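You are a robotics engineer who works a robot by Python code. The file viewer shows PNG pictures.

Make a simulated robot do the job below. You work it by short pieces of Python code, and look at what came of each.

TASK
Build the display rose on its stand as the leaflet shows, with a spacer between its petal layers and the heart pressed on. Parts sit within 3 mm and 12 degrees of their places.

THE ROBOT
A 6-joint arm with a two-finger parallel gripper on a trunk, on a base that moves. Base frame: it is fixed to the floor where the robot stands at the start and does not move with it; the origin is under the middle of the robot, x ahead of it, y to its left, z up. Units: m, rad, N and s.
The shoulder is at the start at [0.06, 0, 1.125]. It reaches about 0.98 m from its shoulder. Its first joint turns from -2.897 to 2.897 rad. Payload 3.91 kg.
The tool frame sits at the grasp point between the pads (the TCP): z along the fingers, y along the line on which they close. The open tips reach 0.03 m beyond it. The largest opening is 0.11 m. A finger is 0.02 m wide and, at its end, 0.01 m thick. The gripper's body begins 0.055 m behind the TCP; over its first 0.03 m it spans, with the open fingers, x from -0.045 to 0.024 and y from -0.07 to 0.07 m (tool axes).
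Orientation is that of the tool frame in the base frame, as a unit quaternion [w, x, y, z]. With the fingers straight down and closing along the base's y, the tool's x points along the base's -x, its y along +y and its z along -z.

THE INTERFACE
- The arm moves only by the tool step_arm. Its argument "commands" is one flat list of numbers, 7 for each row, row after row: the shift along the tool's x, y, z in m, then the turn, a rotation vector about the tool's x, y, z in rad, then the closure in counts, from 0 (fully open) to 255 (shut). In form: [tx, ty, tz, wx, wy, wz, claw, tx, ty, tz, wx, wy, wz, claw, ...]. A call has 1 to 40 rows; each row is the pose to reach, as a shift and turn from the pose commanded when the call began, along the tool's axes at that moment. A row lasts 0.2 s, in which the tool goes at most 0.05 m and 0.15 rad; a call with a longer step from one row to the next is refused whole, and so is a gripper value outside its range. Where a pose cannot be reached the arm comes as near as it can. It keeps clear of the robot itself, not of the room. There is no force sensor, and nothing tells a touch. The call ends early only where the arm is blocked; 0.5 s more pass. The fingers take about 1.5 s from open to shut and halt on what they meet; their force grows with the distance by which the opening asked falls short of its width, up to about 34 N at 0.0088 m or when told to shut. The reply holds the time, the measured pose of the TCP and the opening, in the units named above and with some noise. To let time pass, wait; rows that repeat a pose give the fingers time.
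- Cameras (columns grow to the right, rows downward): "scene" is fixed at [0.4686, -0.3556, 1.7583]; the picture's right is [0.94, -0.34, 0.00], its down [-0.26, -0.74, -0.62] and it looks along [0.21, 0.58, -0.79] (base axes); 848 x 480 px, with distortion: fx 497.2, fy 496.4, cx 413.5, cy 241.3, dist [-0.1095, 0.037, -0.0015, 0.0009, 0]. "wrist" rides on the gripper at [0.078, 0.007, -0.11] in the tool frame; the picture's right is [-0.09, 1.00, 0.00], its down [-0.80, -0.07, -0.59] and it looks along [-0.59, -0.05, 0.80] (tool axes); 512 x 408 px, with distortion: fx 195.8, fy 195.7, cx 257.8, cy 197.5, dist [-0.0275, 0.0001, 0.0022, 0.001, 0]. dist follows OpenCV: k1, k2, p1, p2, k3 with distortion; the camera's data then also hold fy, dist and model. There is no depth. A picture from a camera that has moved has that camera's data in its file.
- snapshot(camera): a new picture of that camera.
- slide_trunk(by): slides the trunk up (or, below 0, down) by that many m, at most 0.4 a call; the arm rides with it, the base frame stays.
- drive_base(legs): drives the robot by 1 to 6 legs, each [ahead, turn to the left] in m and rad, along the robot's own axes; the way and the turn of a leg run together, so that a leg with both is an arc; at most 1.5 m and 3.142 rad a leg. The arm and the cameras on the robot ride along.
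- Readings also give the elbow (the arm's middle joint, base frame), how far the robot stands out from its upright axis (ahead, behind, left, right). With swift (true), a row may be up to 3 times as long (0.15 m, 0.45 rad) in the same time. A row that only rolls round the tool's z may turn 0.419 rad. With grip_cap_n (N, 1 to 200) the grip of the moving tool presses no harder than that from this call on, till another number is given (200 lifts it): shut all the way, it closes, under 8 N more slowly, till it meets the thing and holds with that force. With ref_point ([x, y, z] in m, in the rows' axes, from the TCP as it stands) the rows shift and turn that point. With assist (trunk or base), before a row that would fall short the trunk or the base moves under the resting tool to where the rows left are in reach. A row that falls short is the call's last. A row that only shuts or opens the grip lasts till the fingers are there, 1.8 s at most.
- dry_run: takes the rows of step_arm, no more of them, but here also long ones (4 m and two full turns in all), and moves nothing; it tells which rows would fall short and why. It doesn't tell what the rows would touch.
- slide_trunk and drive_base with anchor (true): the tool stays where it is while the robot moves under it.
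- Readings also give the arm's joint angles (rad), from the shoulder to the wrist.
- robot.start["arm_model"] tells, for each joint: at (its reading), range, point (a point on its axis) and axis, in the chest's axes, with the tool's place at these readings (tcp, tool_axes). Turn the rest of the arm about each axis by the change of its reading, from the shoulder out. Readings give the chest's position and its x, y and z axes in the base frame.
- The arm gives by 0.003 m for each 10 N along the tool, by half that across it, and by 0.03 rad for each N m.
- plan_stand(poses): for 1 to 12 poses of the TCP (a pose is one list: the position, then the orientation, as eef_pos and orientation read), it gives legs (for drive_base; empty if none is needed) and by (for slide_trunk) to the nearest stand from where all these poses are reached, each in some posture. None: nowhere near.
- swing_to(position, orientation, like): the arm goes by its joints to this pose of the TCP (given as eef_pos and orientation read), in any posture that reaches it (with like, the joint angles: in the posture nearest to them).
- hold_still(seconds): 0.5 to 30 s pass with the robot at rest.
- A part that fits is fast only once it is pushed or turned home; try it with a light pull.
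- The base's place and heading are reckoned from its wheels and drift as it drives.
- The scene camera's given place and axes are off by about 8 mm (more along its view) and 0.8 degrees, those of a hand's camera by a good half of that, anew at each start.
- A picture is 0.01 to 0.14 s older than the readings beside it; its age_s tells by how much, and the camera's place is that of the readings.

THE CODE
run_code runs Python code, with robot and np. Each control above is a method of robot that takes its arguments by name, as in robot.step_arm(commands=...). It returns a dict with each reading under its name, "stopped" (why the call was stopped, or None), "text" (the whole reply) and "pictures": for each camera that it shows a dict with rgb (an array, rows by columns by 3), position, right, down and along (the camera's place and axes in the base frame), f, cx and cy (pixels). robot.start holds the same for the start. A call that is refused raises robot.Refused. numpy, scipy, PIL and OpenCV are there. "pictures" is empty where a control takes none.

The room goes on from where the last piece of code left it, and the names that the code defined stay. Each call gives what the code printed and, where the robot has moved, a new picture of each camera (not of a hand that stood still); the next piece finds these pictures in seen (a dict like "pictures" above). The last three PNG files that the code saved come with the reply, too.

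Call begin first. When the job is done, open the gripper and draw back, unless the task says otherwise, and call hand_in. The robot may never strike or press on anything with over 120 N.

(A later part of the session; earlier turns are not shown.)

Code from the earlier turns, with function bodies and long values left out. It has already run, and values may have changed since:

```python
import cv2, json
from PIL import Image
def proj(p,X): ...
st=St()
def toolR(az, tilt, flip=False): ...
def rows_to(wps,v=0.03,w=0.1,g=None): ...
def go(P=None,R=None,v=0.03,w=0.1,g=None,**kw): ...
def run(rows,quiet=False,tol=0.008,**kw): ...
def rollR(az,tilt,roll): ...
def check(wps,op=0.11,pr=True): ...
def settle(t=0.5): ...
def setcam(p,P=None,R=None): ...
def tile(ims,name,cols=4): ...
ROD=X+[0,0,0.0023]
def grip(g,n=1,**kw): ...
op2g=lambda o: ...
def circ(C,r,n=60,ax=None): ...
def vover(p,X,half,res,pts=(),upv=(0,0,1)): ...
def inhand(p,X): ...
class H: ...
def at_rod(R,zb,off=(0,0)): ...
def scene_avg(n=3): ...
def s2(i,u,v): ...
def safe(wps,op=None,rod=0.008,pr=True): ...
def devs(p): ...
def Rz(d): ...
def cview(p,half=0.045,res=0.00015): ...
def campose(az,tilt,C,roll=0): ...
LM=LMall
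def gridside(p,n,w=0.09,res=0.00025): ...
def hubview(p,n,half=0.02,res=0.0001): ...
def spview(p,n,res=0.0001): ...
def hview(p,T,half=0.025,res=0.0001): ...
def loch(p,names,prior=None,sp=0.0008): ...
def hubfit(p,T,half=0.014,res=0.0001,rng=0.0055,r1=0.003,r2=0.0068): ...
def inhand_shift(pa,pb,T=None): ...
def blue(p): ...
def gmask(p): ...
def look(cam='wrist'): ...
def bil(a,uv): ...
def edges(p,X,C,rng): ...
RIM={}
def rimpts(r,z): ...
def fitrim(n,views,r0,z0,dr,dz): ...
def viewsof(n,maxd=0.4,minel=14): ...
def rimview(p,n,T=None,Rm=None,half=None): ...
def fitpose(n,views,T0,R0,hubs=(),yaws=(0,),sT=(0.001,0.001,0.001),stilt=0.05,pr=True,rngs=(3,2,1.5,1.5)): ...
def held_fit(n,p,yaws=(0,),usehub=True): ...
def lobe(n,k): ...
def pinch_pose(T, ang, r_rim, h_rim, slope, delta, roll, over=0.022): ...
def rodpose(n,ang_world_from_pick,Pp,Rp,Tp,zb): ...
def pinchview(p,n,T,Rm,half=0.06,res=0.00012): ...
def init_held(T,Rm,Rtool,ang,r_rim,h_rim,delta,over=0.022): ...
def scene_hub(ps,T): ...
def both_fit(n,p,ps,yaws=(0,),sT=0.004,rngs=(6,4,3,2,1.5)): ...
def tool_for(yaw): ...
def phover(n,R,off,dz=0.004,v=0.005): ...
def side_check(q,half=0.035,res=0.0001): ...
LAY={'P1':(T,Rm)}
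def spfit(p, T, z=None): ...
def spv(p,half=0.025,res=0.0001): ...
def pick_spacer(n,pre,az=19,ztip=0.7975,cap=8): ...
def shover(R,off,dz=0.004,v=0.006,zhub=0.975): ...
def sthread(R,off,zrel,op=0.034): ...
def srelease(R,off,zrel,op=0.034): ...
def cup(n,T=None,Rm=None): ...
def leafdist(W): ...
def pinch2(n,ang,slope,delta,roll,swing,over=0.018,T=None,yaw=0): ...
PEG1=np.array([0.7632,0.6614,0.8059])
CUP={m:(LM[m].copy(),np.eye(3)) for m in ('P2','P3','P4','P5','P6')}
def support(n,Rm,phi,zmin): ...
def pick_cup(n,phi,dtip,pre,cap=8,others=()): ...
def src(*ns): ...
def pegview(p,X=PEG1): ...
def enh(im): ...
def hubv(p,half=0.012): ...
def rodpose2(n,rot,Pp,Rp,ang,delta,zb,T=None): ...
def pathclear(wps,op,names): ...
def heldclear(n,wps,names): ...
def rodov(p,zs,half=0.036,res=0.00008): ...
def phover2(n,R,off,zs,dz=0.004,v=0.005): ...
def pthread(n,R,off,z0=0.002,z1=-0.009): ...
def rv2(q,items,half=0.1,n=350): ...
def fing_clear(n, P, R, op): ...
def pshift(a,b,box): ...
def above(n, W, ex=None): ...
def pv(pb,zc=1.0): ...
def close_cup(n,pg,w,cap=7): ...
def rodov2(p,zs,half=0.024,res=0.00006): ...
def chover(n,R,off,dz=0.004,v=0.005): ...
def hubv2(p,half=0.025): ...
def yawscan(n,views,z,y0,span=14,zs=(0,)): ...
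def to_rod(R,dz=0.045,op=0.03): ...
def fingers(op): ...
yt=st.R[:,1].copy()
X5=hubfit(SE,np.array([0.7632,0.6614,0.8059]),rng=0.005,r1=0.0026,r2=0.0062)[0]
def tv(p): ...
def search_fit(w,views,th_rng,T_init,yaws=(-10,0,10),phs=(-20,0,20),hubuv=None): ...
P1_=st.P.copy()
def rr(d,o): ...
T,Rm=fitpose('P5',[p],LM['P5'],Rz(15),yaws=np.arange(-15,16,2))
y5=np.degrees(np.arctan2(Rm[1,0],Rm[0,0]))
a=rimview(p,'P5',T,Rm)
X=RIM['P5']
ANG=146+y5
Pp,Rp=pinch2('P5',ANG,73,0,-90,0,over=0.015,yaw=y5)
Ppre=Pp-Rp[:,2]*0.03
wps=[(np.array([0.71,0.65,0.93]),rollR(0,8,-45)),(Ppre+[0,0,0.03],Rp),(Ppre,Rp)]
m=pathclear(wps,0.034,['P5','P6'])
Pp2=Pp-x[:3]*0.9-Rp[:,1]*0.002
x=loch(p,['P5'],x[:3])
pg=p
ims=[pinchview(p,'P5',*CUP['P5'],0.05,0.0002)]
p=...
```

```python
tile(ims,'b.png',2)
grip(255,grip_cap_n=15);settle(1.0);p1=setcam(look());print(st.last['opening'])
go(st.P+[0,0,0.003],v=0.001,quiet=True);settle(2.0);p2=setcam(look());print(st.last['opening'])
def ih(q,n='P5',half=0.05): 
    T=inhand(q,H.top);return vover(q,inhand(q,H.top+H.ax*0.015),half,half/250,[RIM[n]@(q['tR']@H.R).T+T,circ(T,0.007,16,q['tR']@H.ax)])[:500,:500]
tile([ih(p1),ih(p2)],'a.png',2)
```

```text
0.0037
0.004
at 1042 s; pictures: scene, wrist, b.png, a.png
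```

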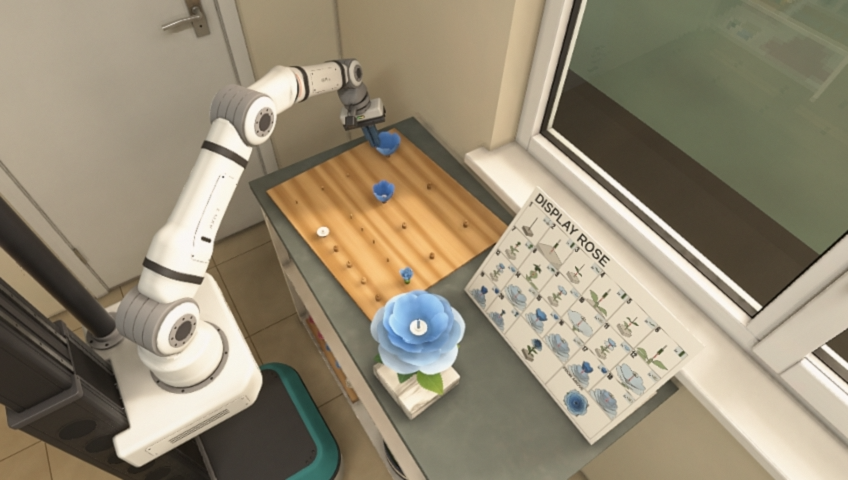

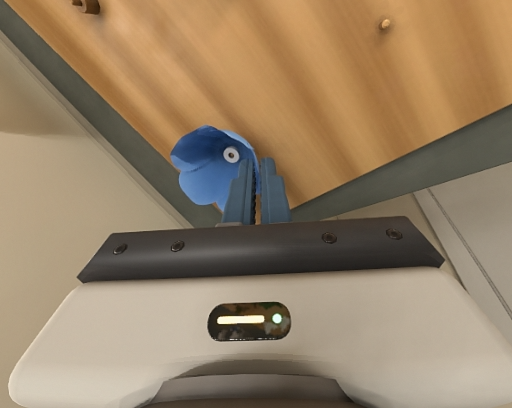

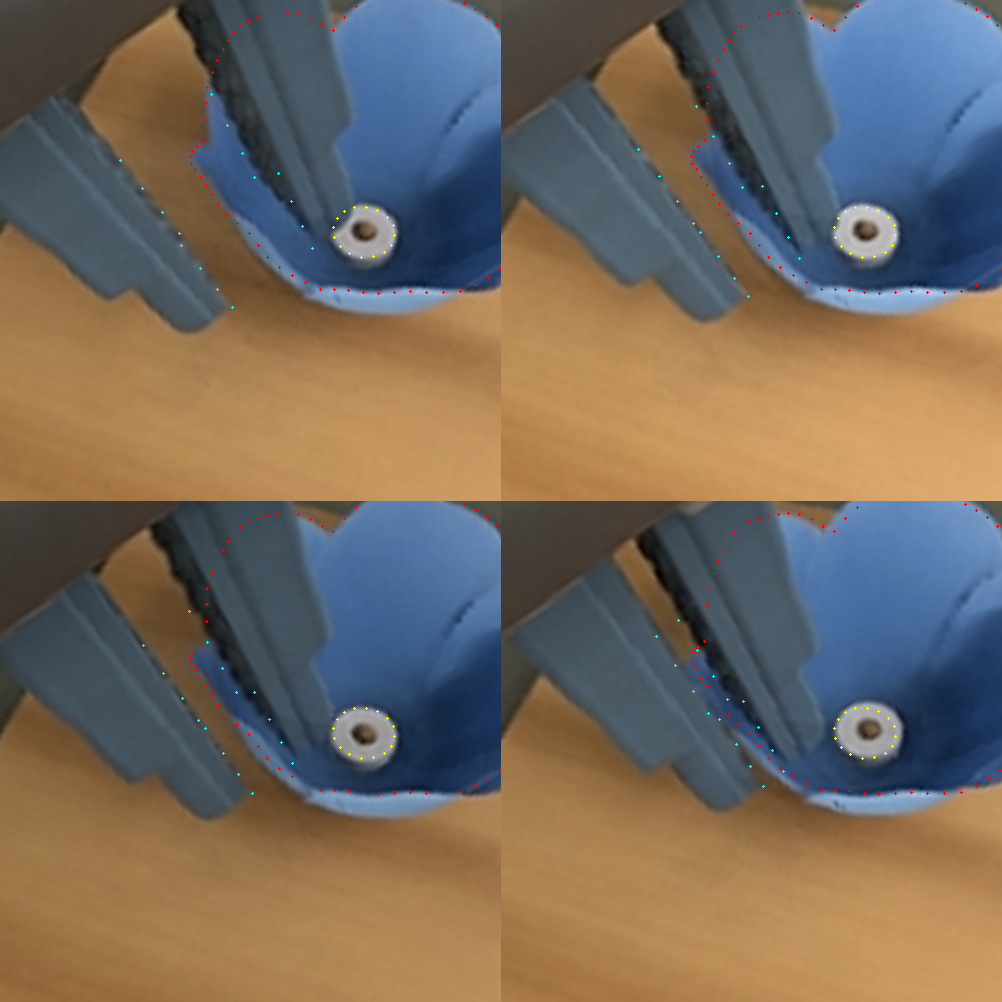

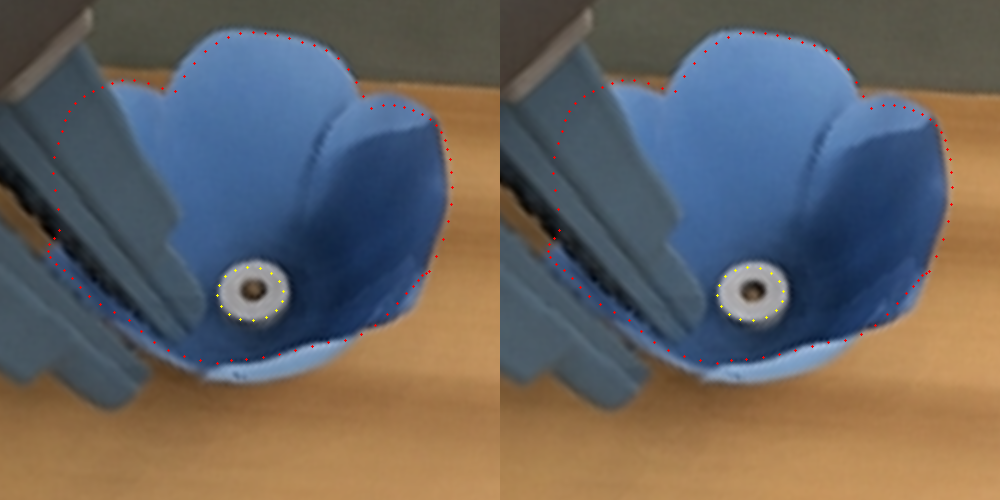

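```python
go(st.P+[0,0,0.009],v=0.0015,quiet=True);settle(3.0);p3=setcam(look());print(st.last['opening'])
h=[(hubfit(q,inhand(q,H.top),rng=0.004)[0]-q['tP'])@q['tR'] for q in (p1,p2,p3)];print(np.array(h)*1000)
assert np.linalg.norm(h[2]-h[1])<0.001 and st.last['opening']<0.006
H.top=h[2];ps=scene_avg();psl=dict(ps);psl['position']=ps['position']-(X5-PEG1)
T,Rm=fitpose('P5',[p3],inhand(p3,H.top),p3['tR']@H.R,[(p3,proj(p3,inhand(p3,H.top))[0])],sT=(0.0005,)*3,stilt=0.01);H.R=p3['tR'].T@Rm;H.ax=H.R[:,2].copy()
LM.pop('P5');Rr=tool_for(-72)
go(st.P+[0,0,0.02],v=0.005,quiet=True)
Pv=at_rod(Rr,ROD[2]+0.03)-Rr[:,0]*0.03
wps=[(st.P+[-0.04,-0.03,0.07],st.R),([0.66,0.45,1.05],tool_for(-20)),([0.63,0.22,1.16],tool_for(-55)),(Pv+[0,0,0.03],Rr),(Pv,Rr)]
check(wps+[(at_rod(Rr,1.01),Rr)],0.004);safe(wps);m=pathclear(wps,0.004,['P6']);m2=heldclear('P5',wps,['P6']);assert min(m.values())>0.012 and min(m2.values())>0.012
run(rows_to(wps,0.015,0.05),quiet=True);settle(1.0);p=setcam(look());devs(p);ps=scene_avg();print((hubfit(p,inhand(p,H.top),rng=0.004)[0]-p['tP'])@p['tR']*1000)
T=inhand(p,H.top);Image.fromarray(rodov2(p,1.0095,0.028,0.00008)).save('b.png');tile([ih(p3),ih(p),ih(dict(ps,tP=p['tP'],tR=p['tR']))],'a.png',3)
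```

```text
0.004
[[  0.4706 -25.3402  60.7427]
 [  0.5381 -25.1602  60.6876]
 [  0.3765 -25.3079  60.7328]]
P5 T [0.7691 0.6596 0.8195] yaw 15.5 axis deg [-3.4  2.2] n 52 rms 0.4
{'body_rod': 0.097, 'body_z': 0.948, 'fing_rod': 0.017, 'fing_z': 0.878, 'arm_rod': 0.189, 'dq': np.float64(0.08), 'err': np.float64(0.0), 'j6': np.float64(1.08)} [ 0.46  0.17  0.    1.74 -0.24  1.24  0.16]
{'body_rod': 0.151, 'body_z': 0.948, 'fing_rod': 0.069, 'fing_z': 0.879, 'arm_rod': 0.243, 'dq': np.float64(0.07), 'err': np.float64(0.0), 'j6': np.float64(1.08)} [ 0.47  0.23  0.    1.52 -0.23  1.4   0.12]
{'P6': 0.129, 'heart': 0.236, 'rose': 0.046, 'leaf': 0.278}
held {'P6': 0.097, 'heart': 0.198, 'rose': 0.026, 'leaf': 0.247}
dev fk [ 0.8 -0.  -1.3] read [ 1.2  1.  -2. ]
[ -0.4173 -25.1683  60.7136]
at 1060 s; pictures: scene, wrist, b.png, a.png
```

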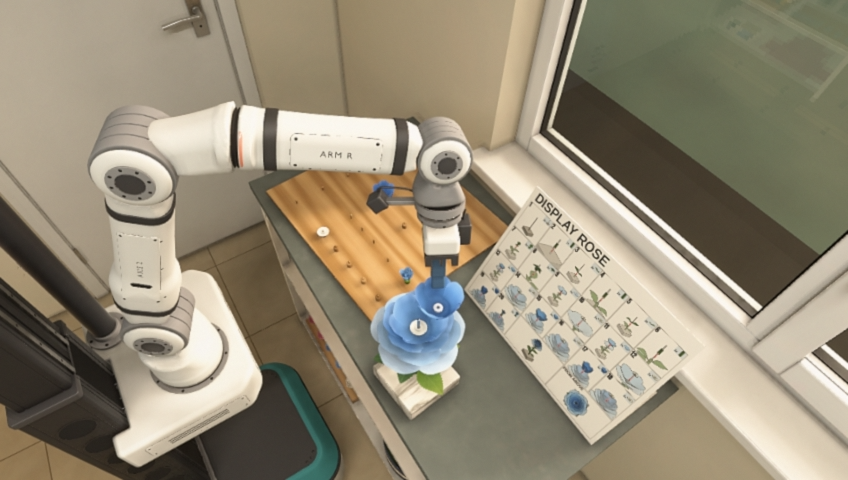

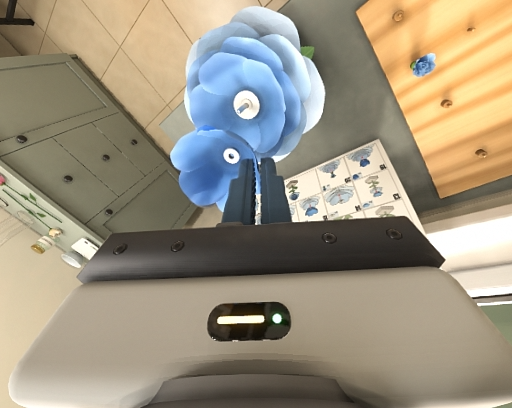

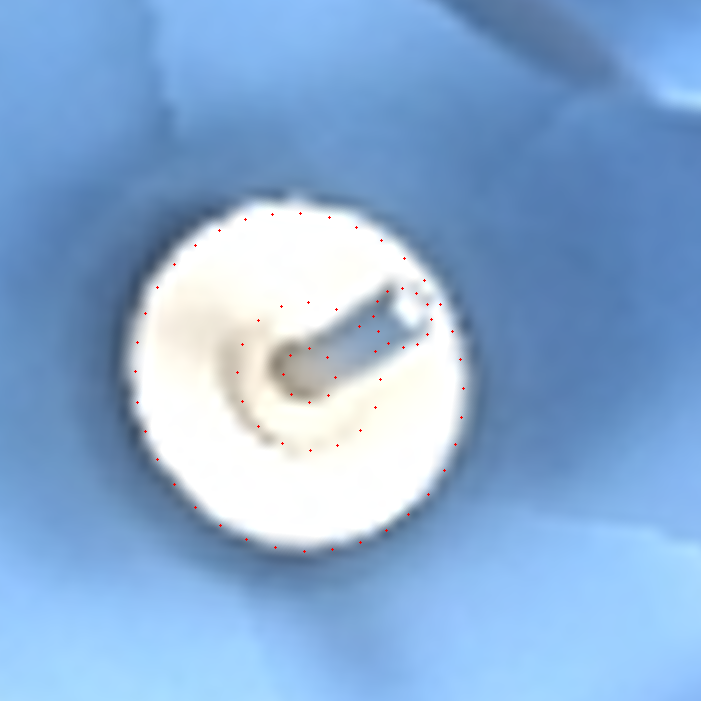

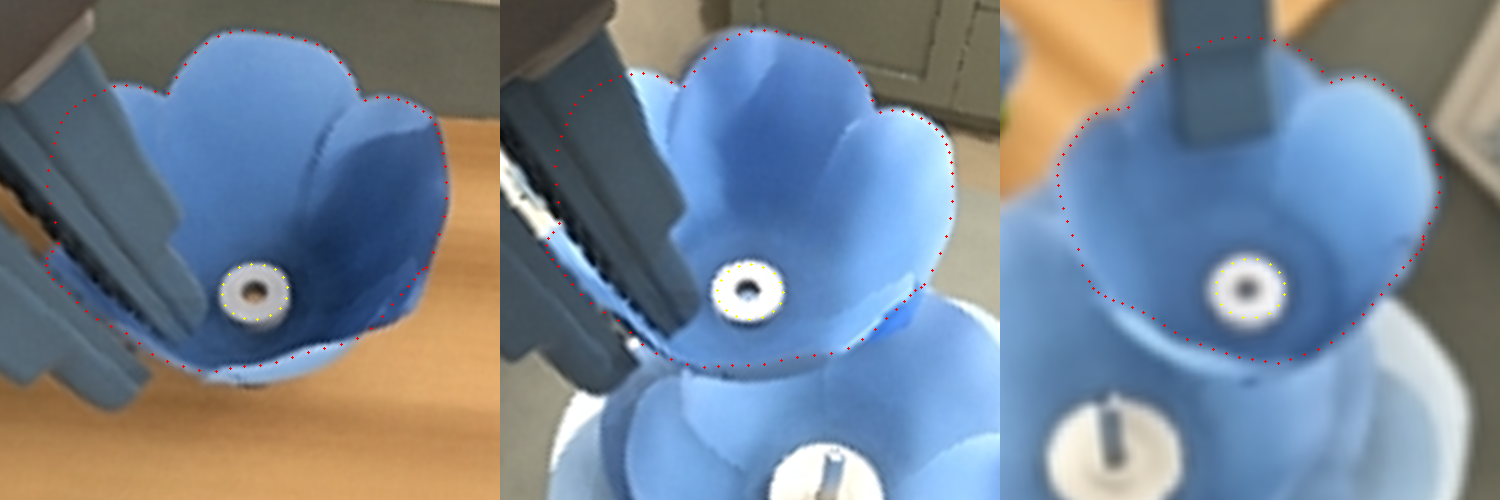

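```python
H.top=H.top+np.array([-0.0004,0,0]);off=np.array([0.0003,-0.0001])
go(at_rod(Rr,ROD[2]+0.03,off),v=0.008,quiet=True);p,ps=phover2('P5',Rr,off,1.0095,dz=0.004)
for z in (1.011,1.014,1.017): print(z,[round(above('P4',at_rod(Rr,z,off)+fingers(op)@Rr.T,2.5),4) for op in (0.004,0.007,0.010)])
print(np.degrees(np.arccos(-Rr[2,2])))
```

```text
dev fk [ 0.4  0.1 -0.8] read [-0.4  0.3 -1.6]
scene hub - rod mm [-0.9  0.5  0. ] [-0.9  0.7  0. ]
wrist hub - rod [0.6 0.  0. ] tri - rod [-0.4  0.5  0.8] [0.0007, 0.0007]
1.011 [0.0001, -0.0033, -0.0069]
1.014 [0.0031, -0.0003, -0.0039]
1.017 [0.0061, 0.0027, -0.0009]
13.118356264890906
at 1064 s; pictures: scene, wrist, a.png
```

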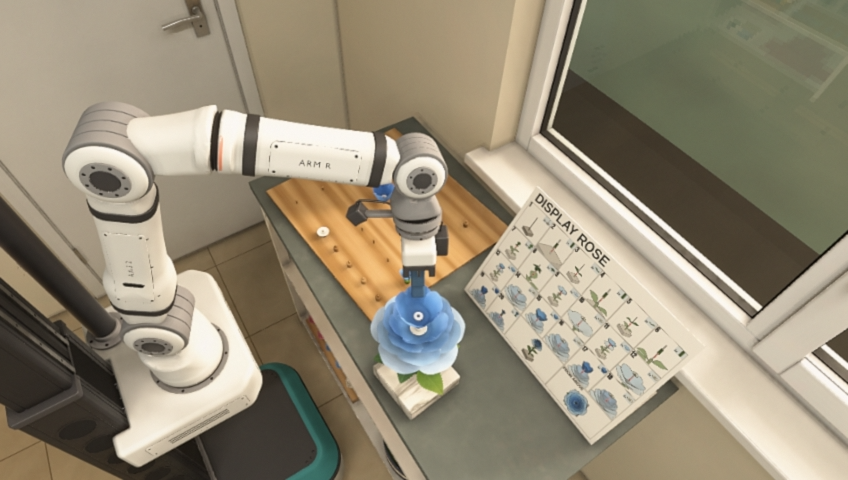

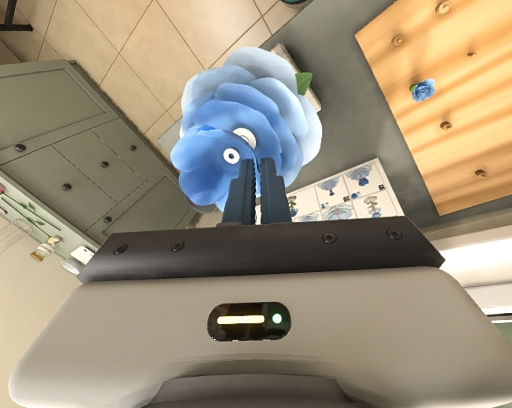

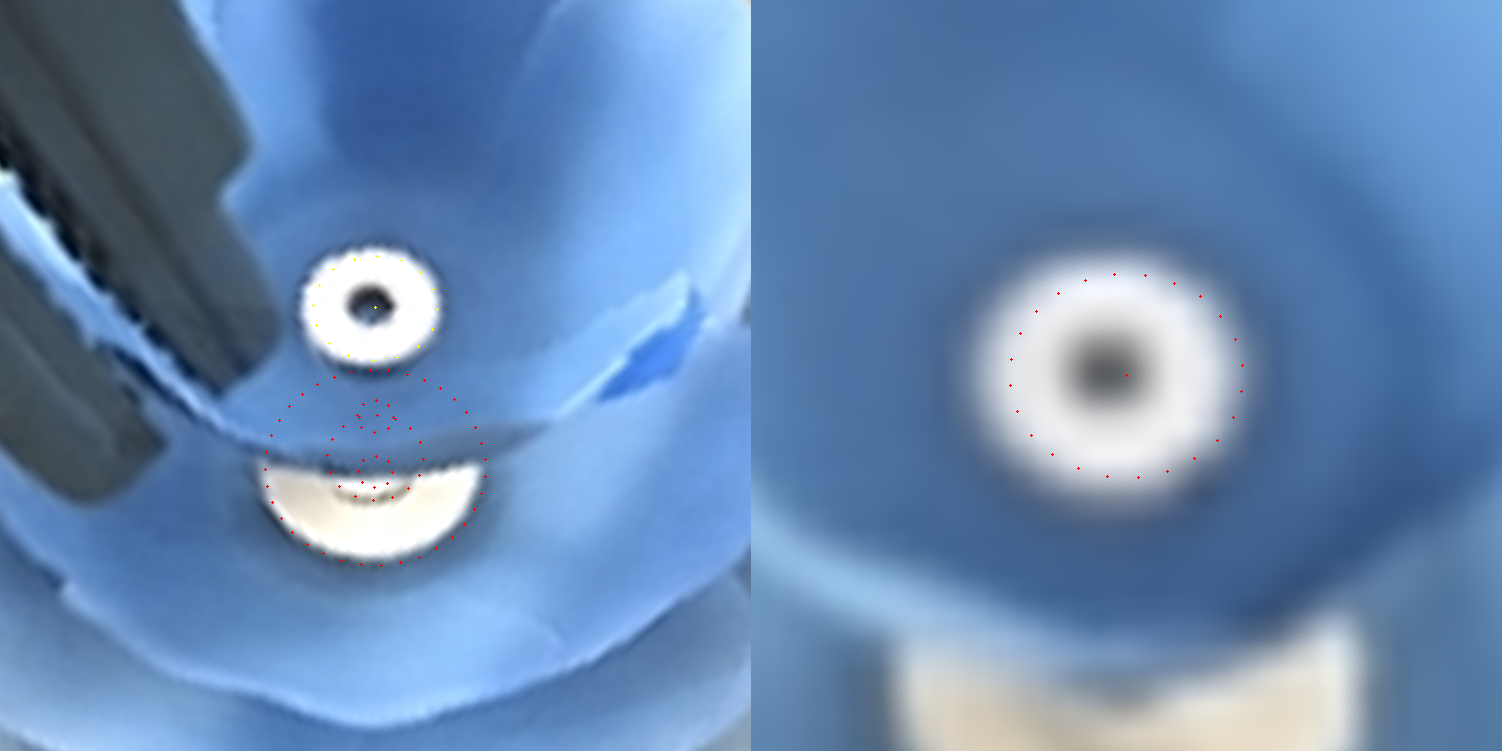

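```python
off=np.array([0.0010,-0.0005]);pb=pthread('P5',Rr,off,z1=-0.010)
```

```text
dev fk [ 0.8 -0.6 -1.4] read [ 0.9 -0.2 -0.8]
[(0.85, [0.13, 1.34]), (1.0, [0.1, 0.04]), (1.0, [-0.04, 0.05])] 0.004
at 1069 s; pictures: scene, wrist, a.png
```

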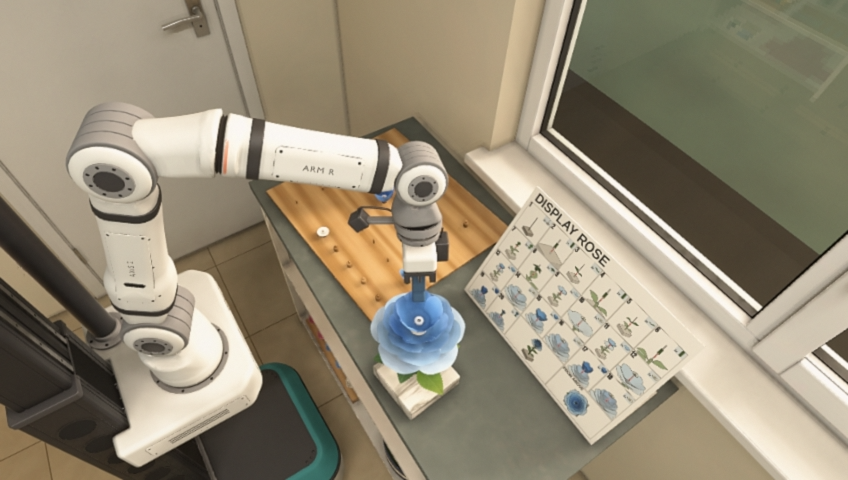

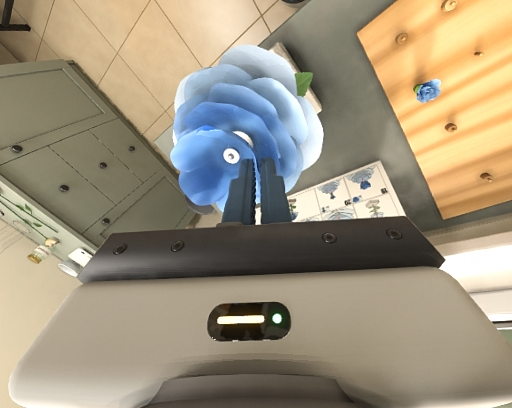

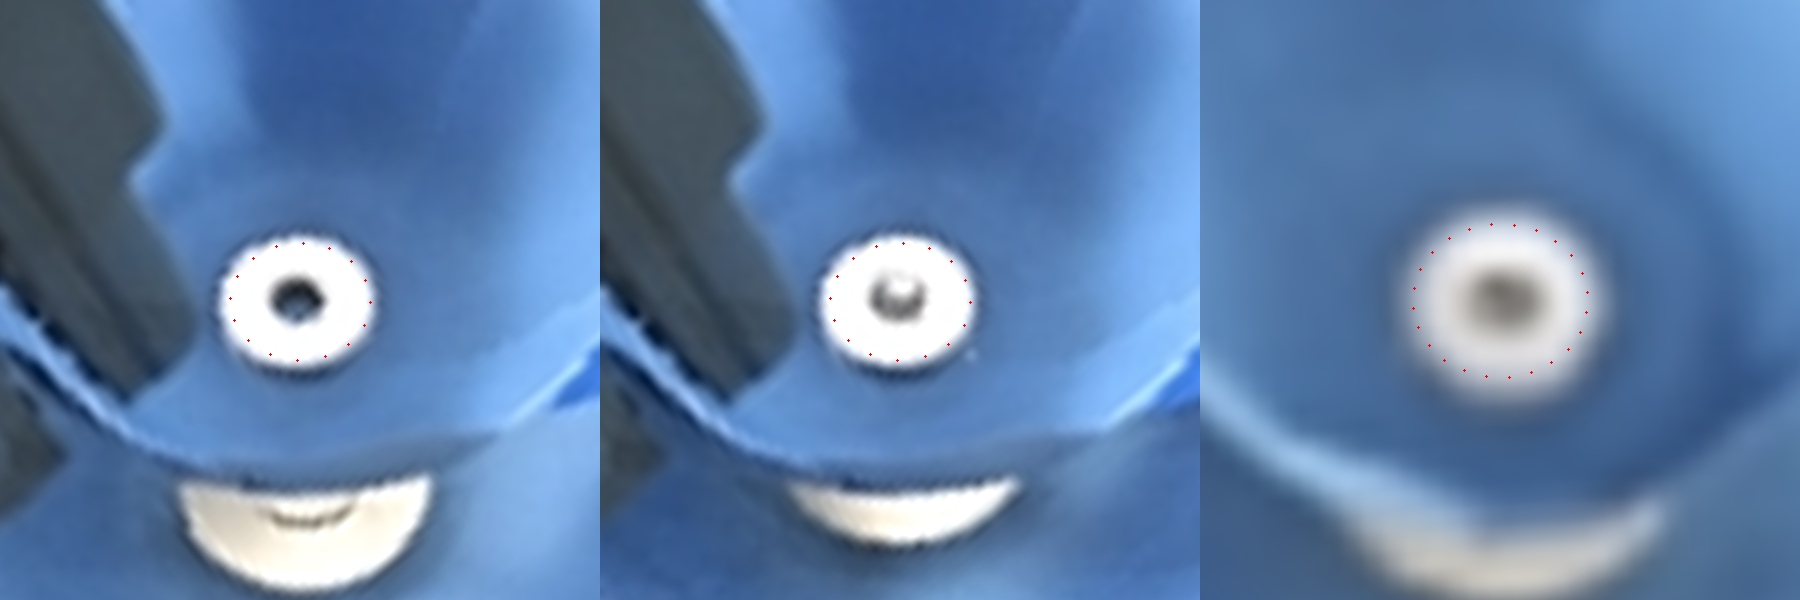

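```python
off=np.array([0.0006,-0.0003])
go(at_rod(Rr,1.0182,off),v=0.0015,quiet=True);settle();pb=setcam(look());devs(pb)
grip(op2g(0.0085));settle(0.8);pc=setcam(look());print(st.last['opening'])
safe([(st.P-Rr[:,2]*0.045,Rr)])
go(st.P-Rr[:,2]*0.02,v=0.002,quiet=True);go(st.P-Rr[:,2]*0.02+[0,0,0.005],v=0.005,quiet=True);settle();pd=setcam(look());ps=scene_avg()
LAY['P5']=(np.r_[ROD[:2],1.015],Rz(-72))
tile([pv(q,1.03) for q in (pb,pc,pd)],'a.png',3)
for n,y0 in (('P4',36),('P5',-72)): print(n,[yawscan(n,[q],LAY[n][0][2],y0,zs=np.arange(-0.003,0.0031,0.001)) for q in (pd,ps)])
print(hubfit(ps,LAY['P5'][0],rng=0.003)[0]-LAY['P5'][0])
tile([rv2(q,[('P5',LAY['P5']),('P4',LAY['P4'])],0.085) for q in (pd,ps)],'b.png',2)
```

```text
dev fk [-0.1 -0.4 -1.1] read [ 0.1  0.3 -1.3]
0.0078
{'body_rod': 0.127, 'body_z': 1.14, 'fing_rod': 0.043, 'fing_z': 1.066, 'arm_rod': 0.219, 'dq': np.float64(0.06), 'err': np.float64(0.0), 'j6': np.float64(1.32)} [ 0.44  0.15  0.    1.63 -0.23  1.37  0.15]
P4 [(np.float64(849.6494), np.float64(37.5), np.float64(1.002)), (np.float64(785.9994), np.float64(32.0), np.float64(1.008))]
P5 [(np.float64(902.1161), np.float64(-70.5), np.float64(1.014)), (np.float64(773.987), np.float64(-71.0), np.float64(1.014))]
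[0.0001 0.0003 0.    ]
at 1077 s; pictures: scene, wrist, a.png, b.png
```

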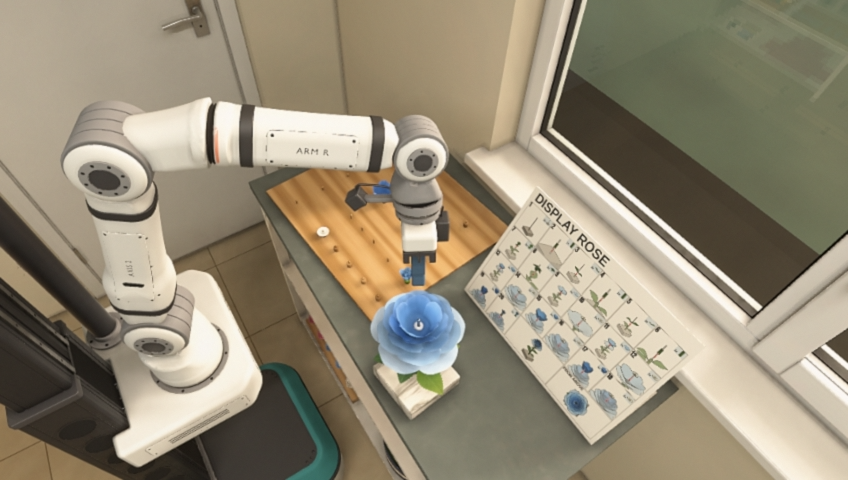

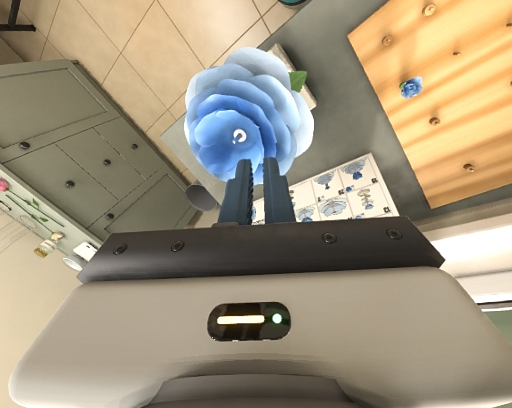

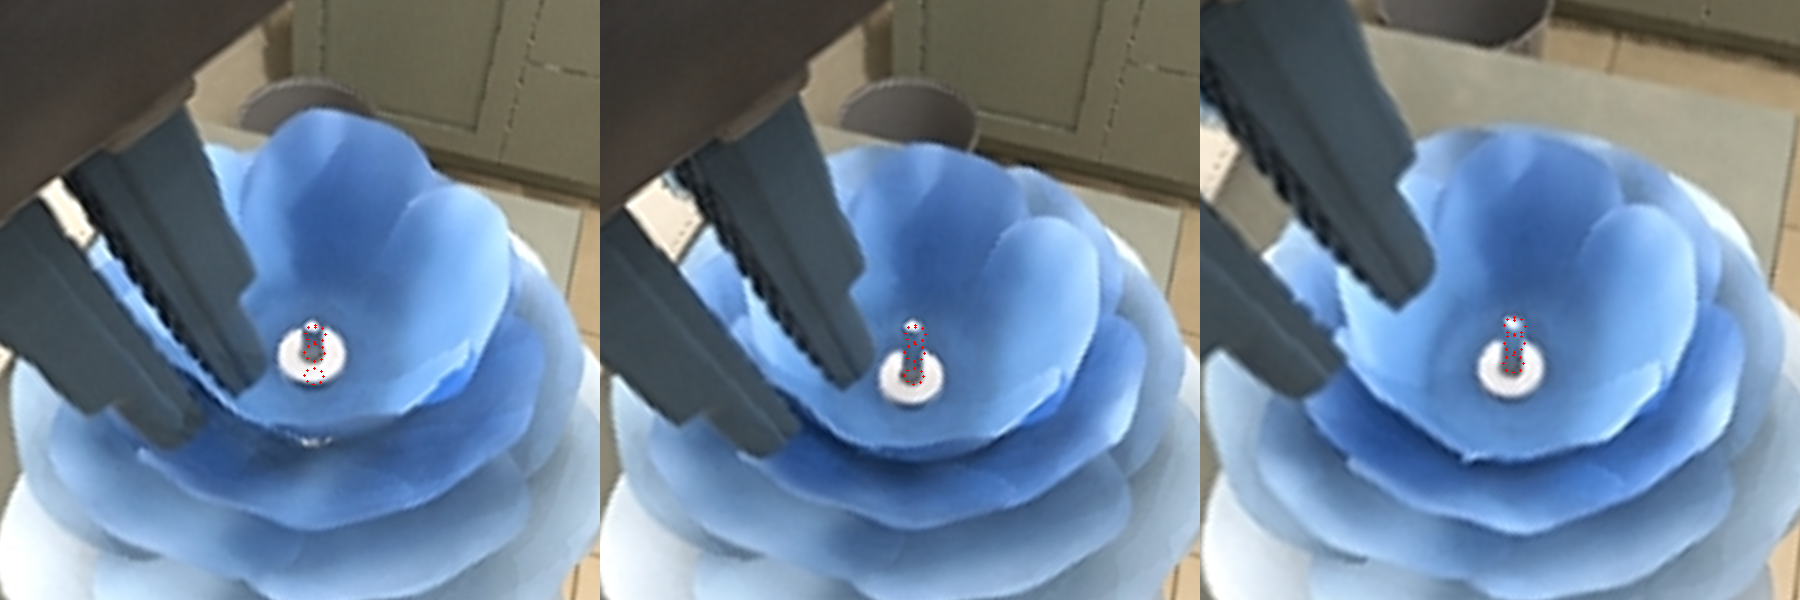

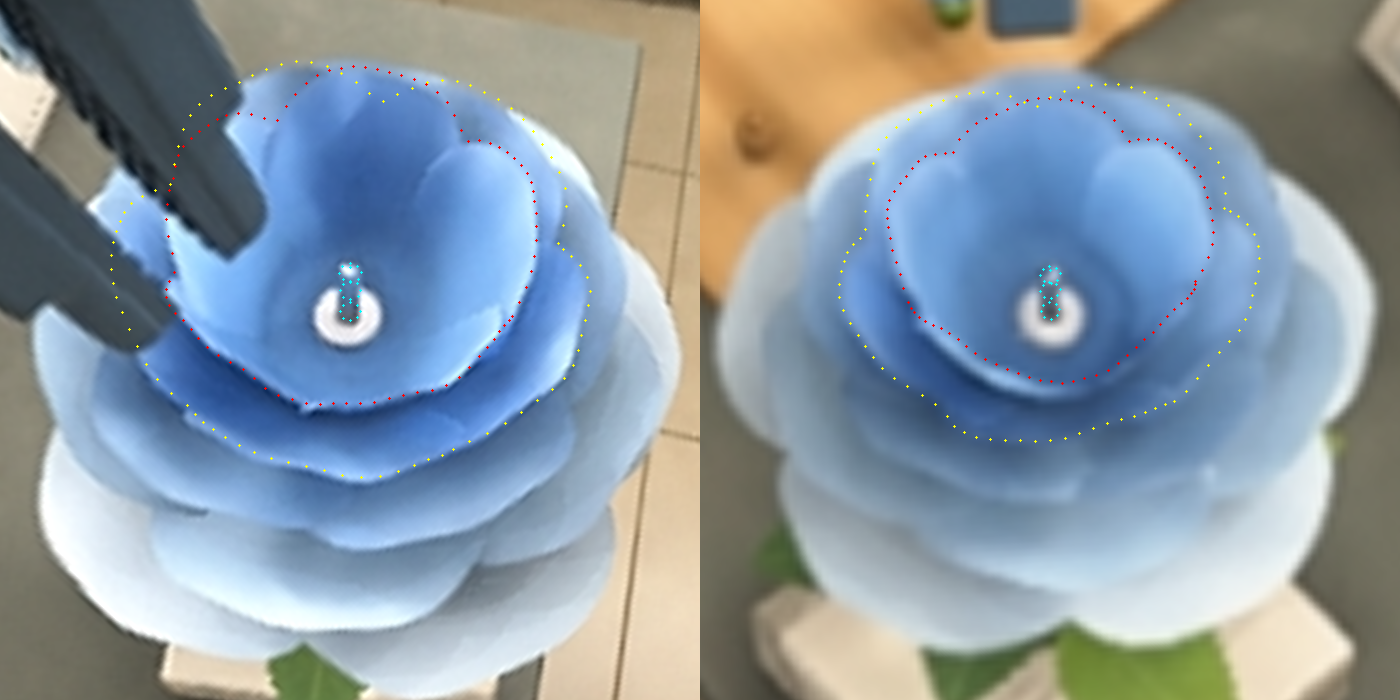

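```python
LAY['P5']=(np.r_[ROD[:2],1.015],Rz(-71))
pre=[(st.P+[0,0.02,0.04],Rr),([0.61,0.2,1.12],rollR(-50,6,-50)),([0.55,0.41,1.02],toolR(19,0))]
pathclear(pre,0.04,['P6']);LM6=LM.pop('P6')
p2=pick_spacer('s5',pre,ztip=0.7986)
```

```text
{'P6': 0.205, 'heart': 0.205, 'rose': 0.058, 'leaf': 0.291}
{'body_rod': 0.171, 'body_z': 0.884, 'fing_rod': 0.087, 'fing_z': 0.799, 'arm_rod': 0.263, 'dq': np.float64(0.07), 'err': np.float64(0.0), 'j6': np.float64(0.56)} [-0.37  0.39  0.    2.19 -0.    0.56  0.28]
loc ['s5'] [-0.4  1.  -0.1  0.1  0.  -0. ] rms 0.02
dev fk [ 0.2  1.5 -0.1] read [ 0.2  0.9 -0. ]
loc ['s5'] [-1.6  0.9 -0.6  0.   0.1  0. ] rms 0.03
dev fk [-0.6  0.9  0.1] read [-1.4  2.  -0.4]
[-1.2 -0.5 23.3]
0.0291
0.0291
at 1091 s; pictures: scene, wrist, b.png
```

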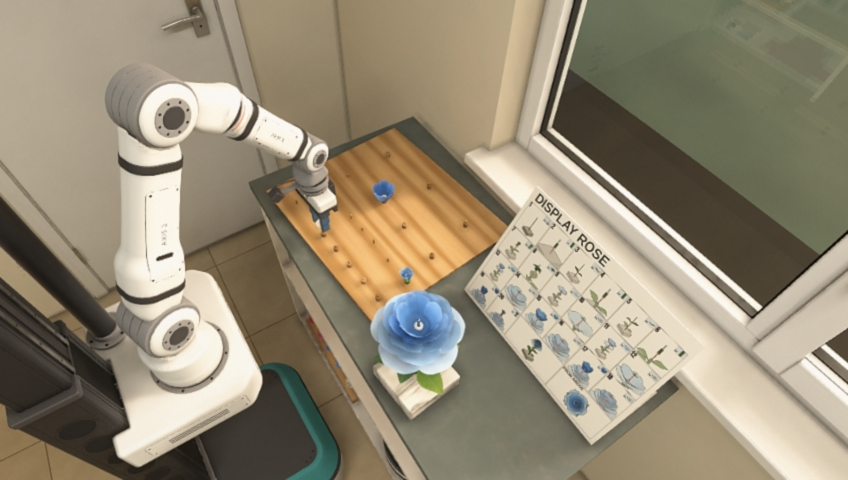

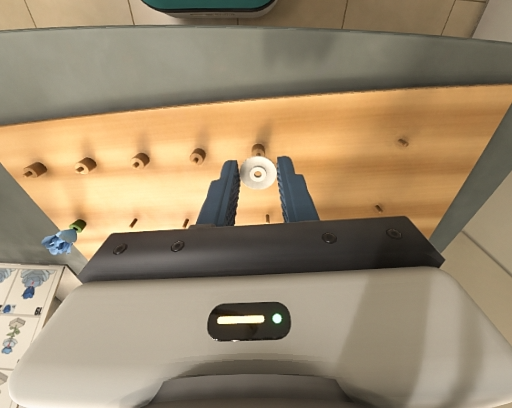

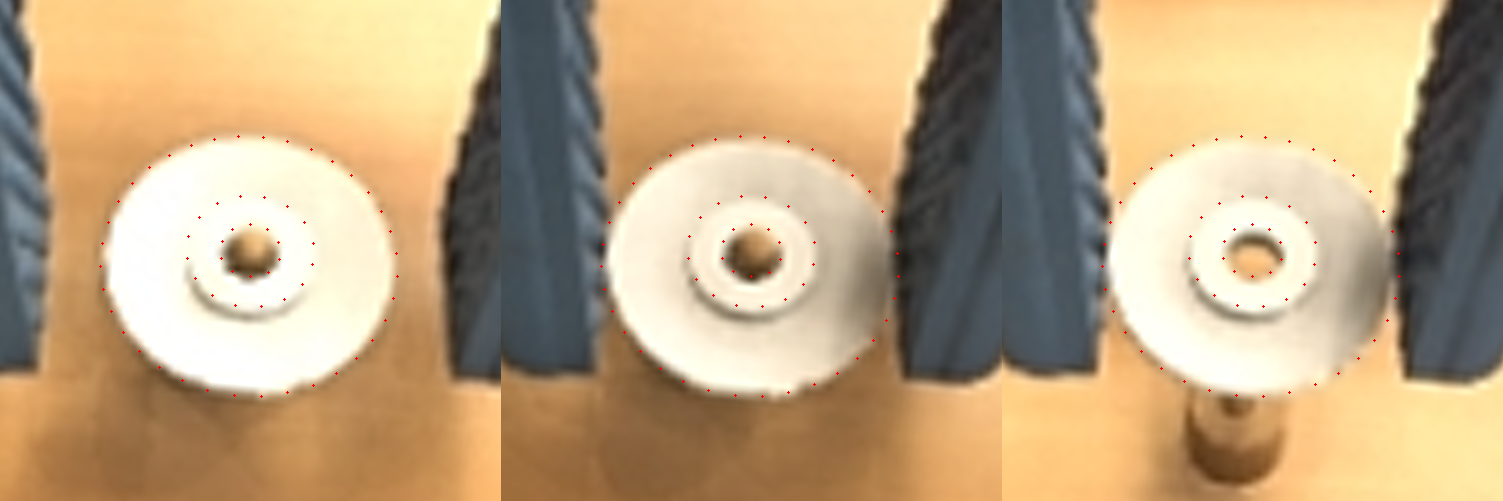

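```python
H.top=H.top+np.array([0.0,0,0.0005])
Rr=toolR(88,0);off=np.array([0.0010,0.0003]);to_rod(Rr);go(at_rod(Rr,ROD[2]+0.025,off),v=0.005,quiet=True);p,ps=shover(Rr,off,0.004,v=0.003,zhub=1.015)
Image.fromarray(rv2(p,[('P5',LAY['P5'])],0.06)).save('b.png')
```

```text
{'body_rod': 0.129, 'body_z': 0.946, 'fing_rod': 0.044, 'fing_z': 0.861, 'arm_rod': 0.219, 'dq': np.float64(0.15), 'err': np.float64(0.0), 'j6': np.float64(0.73)} [ 0.64  0.16  0.    1.63  0.    1.35 -1.94]
{'heart': 0.187, 'rose': 0.025, 'leaf': 0.282}
dev fk [ 1.2 -0.8 -0.3] read [ 1.  -1.4 -1.2]
at 1101 s; pictures: scene, wrist, a.png, b.png
```

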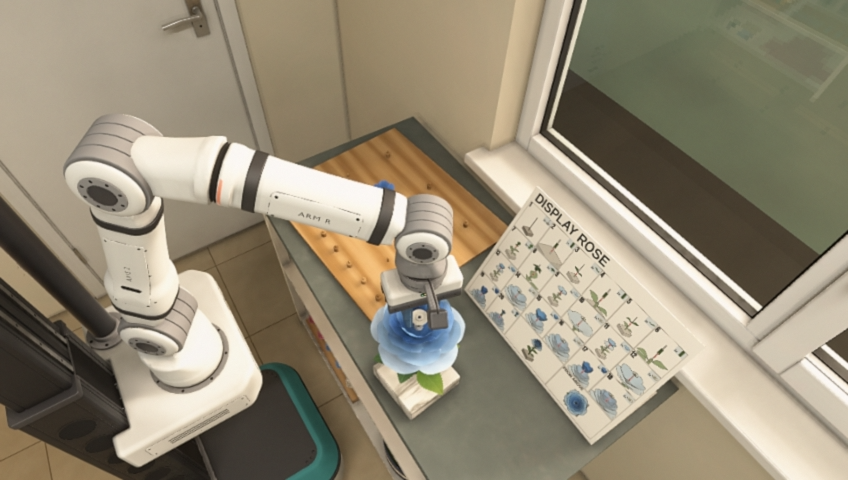

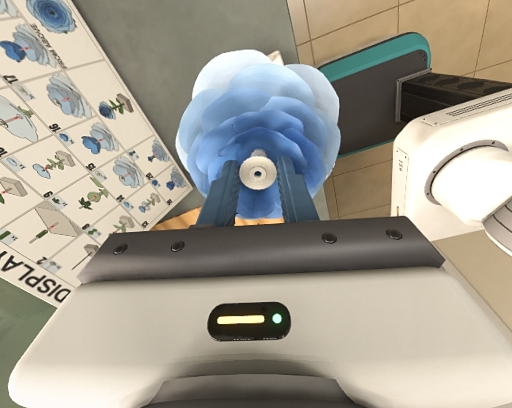

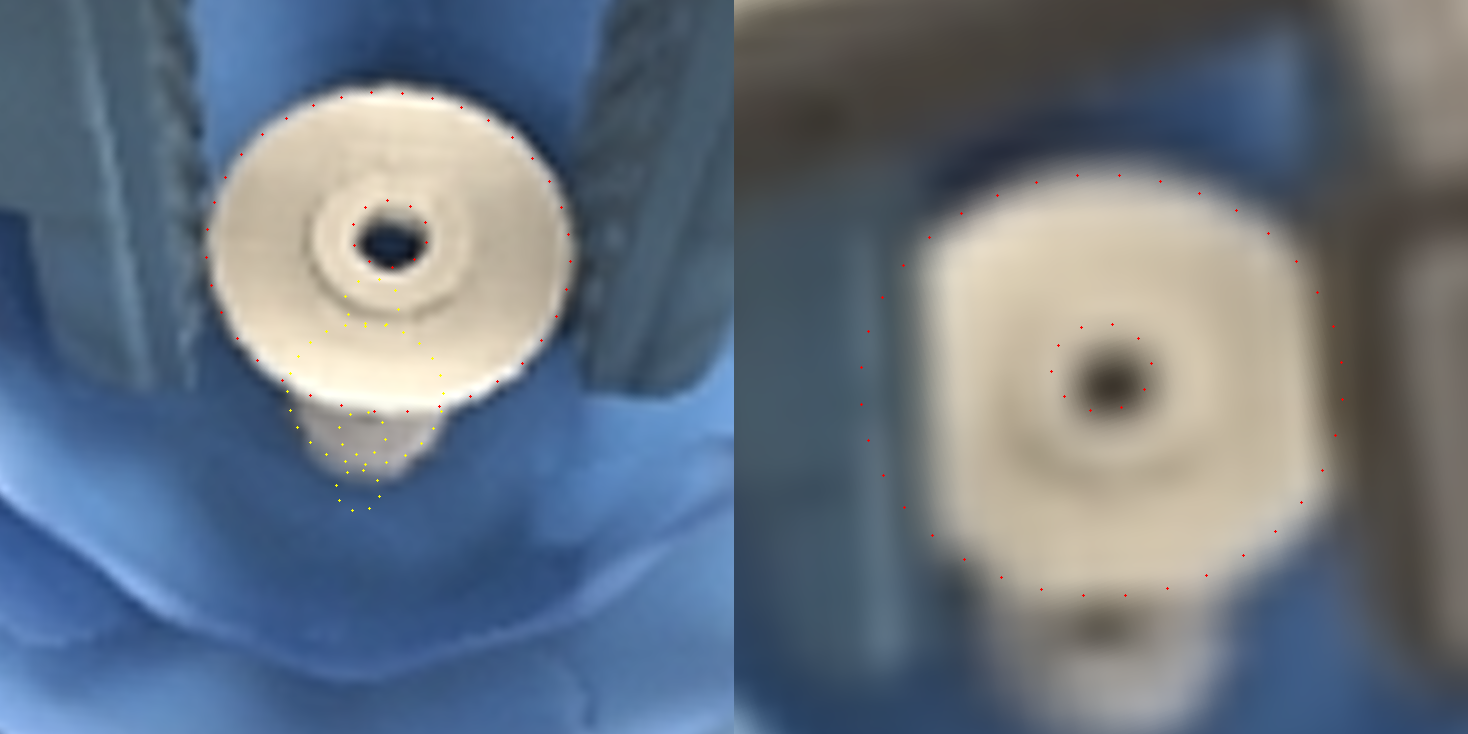

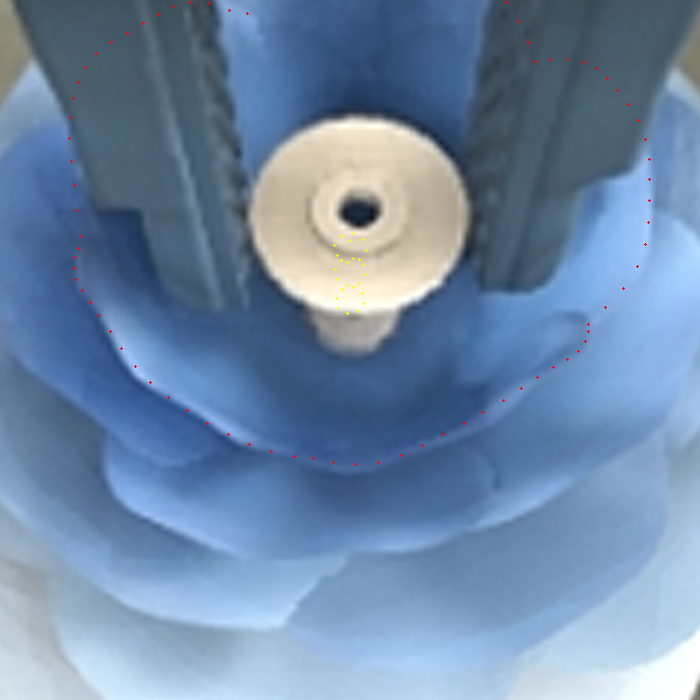

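```python
off=np.array([0.0006,0.0007]);p,ps=shover(Rr,off,0.001,v=0.0015,zhub=1.015);pref=p
```

```text
dev fk [ 0.2 -0.6 -0.3] read [-0.3 -1.1 -1. ]
at 1103 s; pictures: scene, wrist, a.png
```

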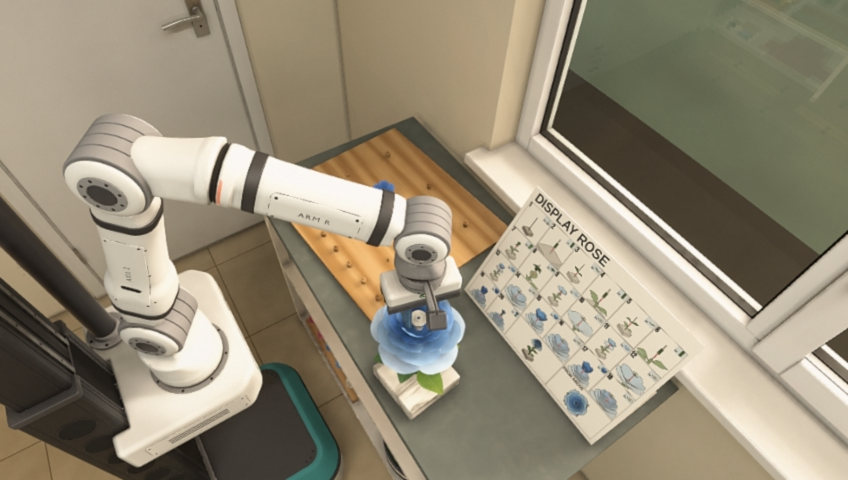

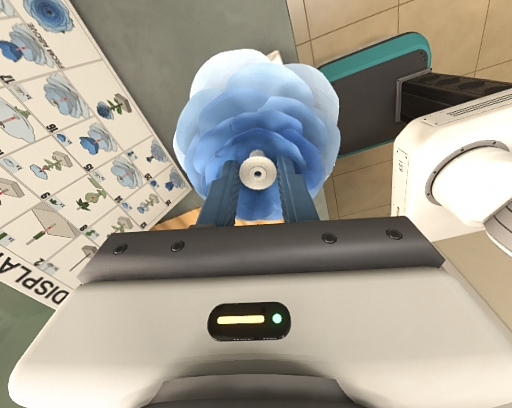

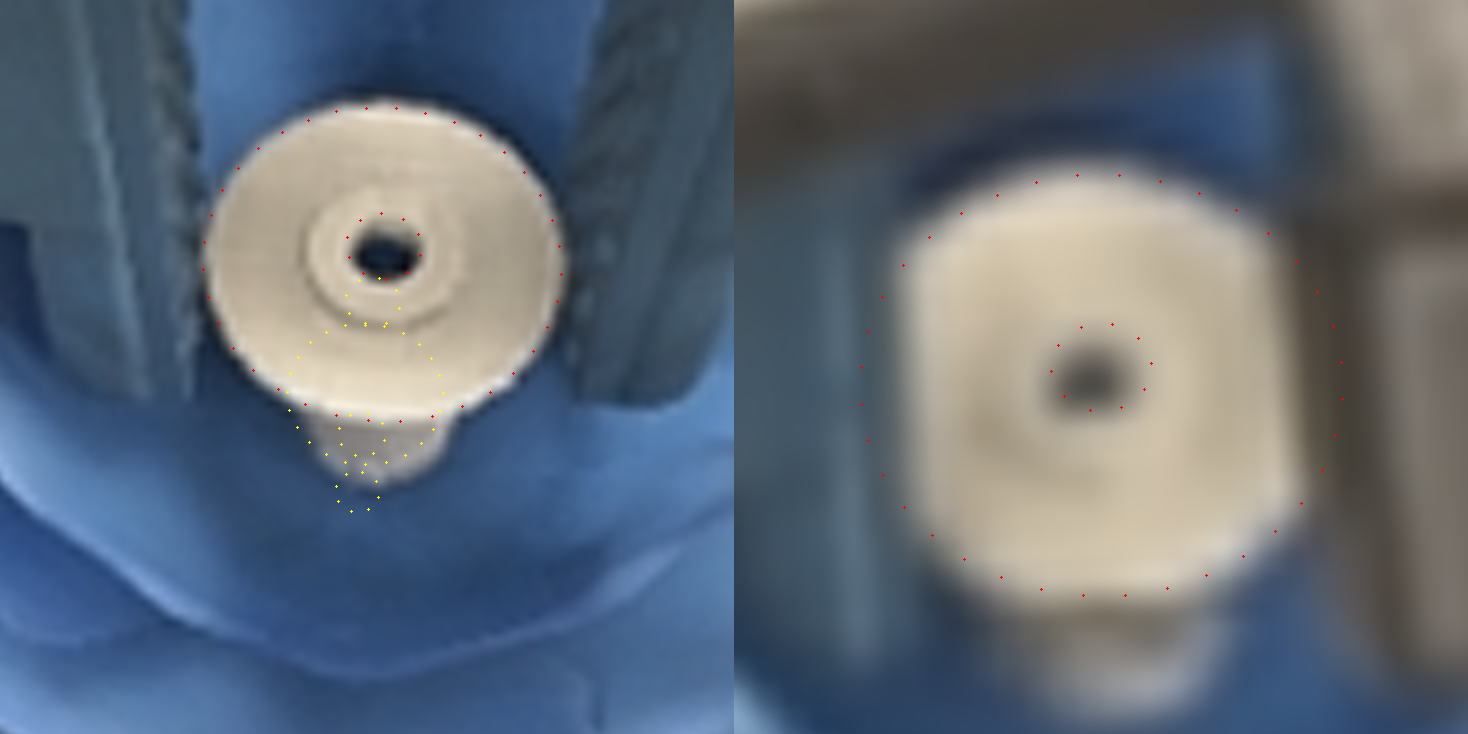

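```python
off=np.array([0.0009,0.0006]);ims=[];ims2=[]
for dz in (-0.003,-0.005):
    go(at_rod(Rr,ROD[2]+dz,off),v=0.001,quiet=True);settle(0.6);q=setcam(look());devs(q);ims.append(spv(q));ims2.append(rv2(q,[('P5',LAY['P5'])],0.06,250));print(st.last['opening'])
tile(ims,'a.png',2);tile([rv2(pref,[('P5',LAY['P5'])],0.06,250)]+ims2,'b.png',3)
```

```text
dev fk [ 1.6 -0.2  0.2] read [ 1.3 -0.7 -1.3]
0.0291
dev fk [ 0.9 -0.   0.1] read [ 1.5  0.6 -1.4]
0.0291
at 1106 s; pictures: scene, wrist, a.png, b.png
```

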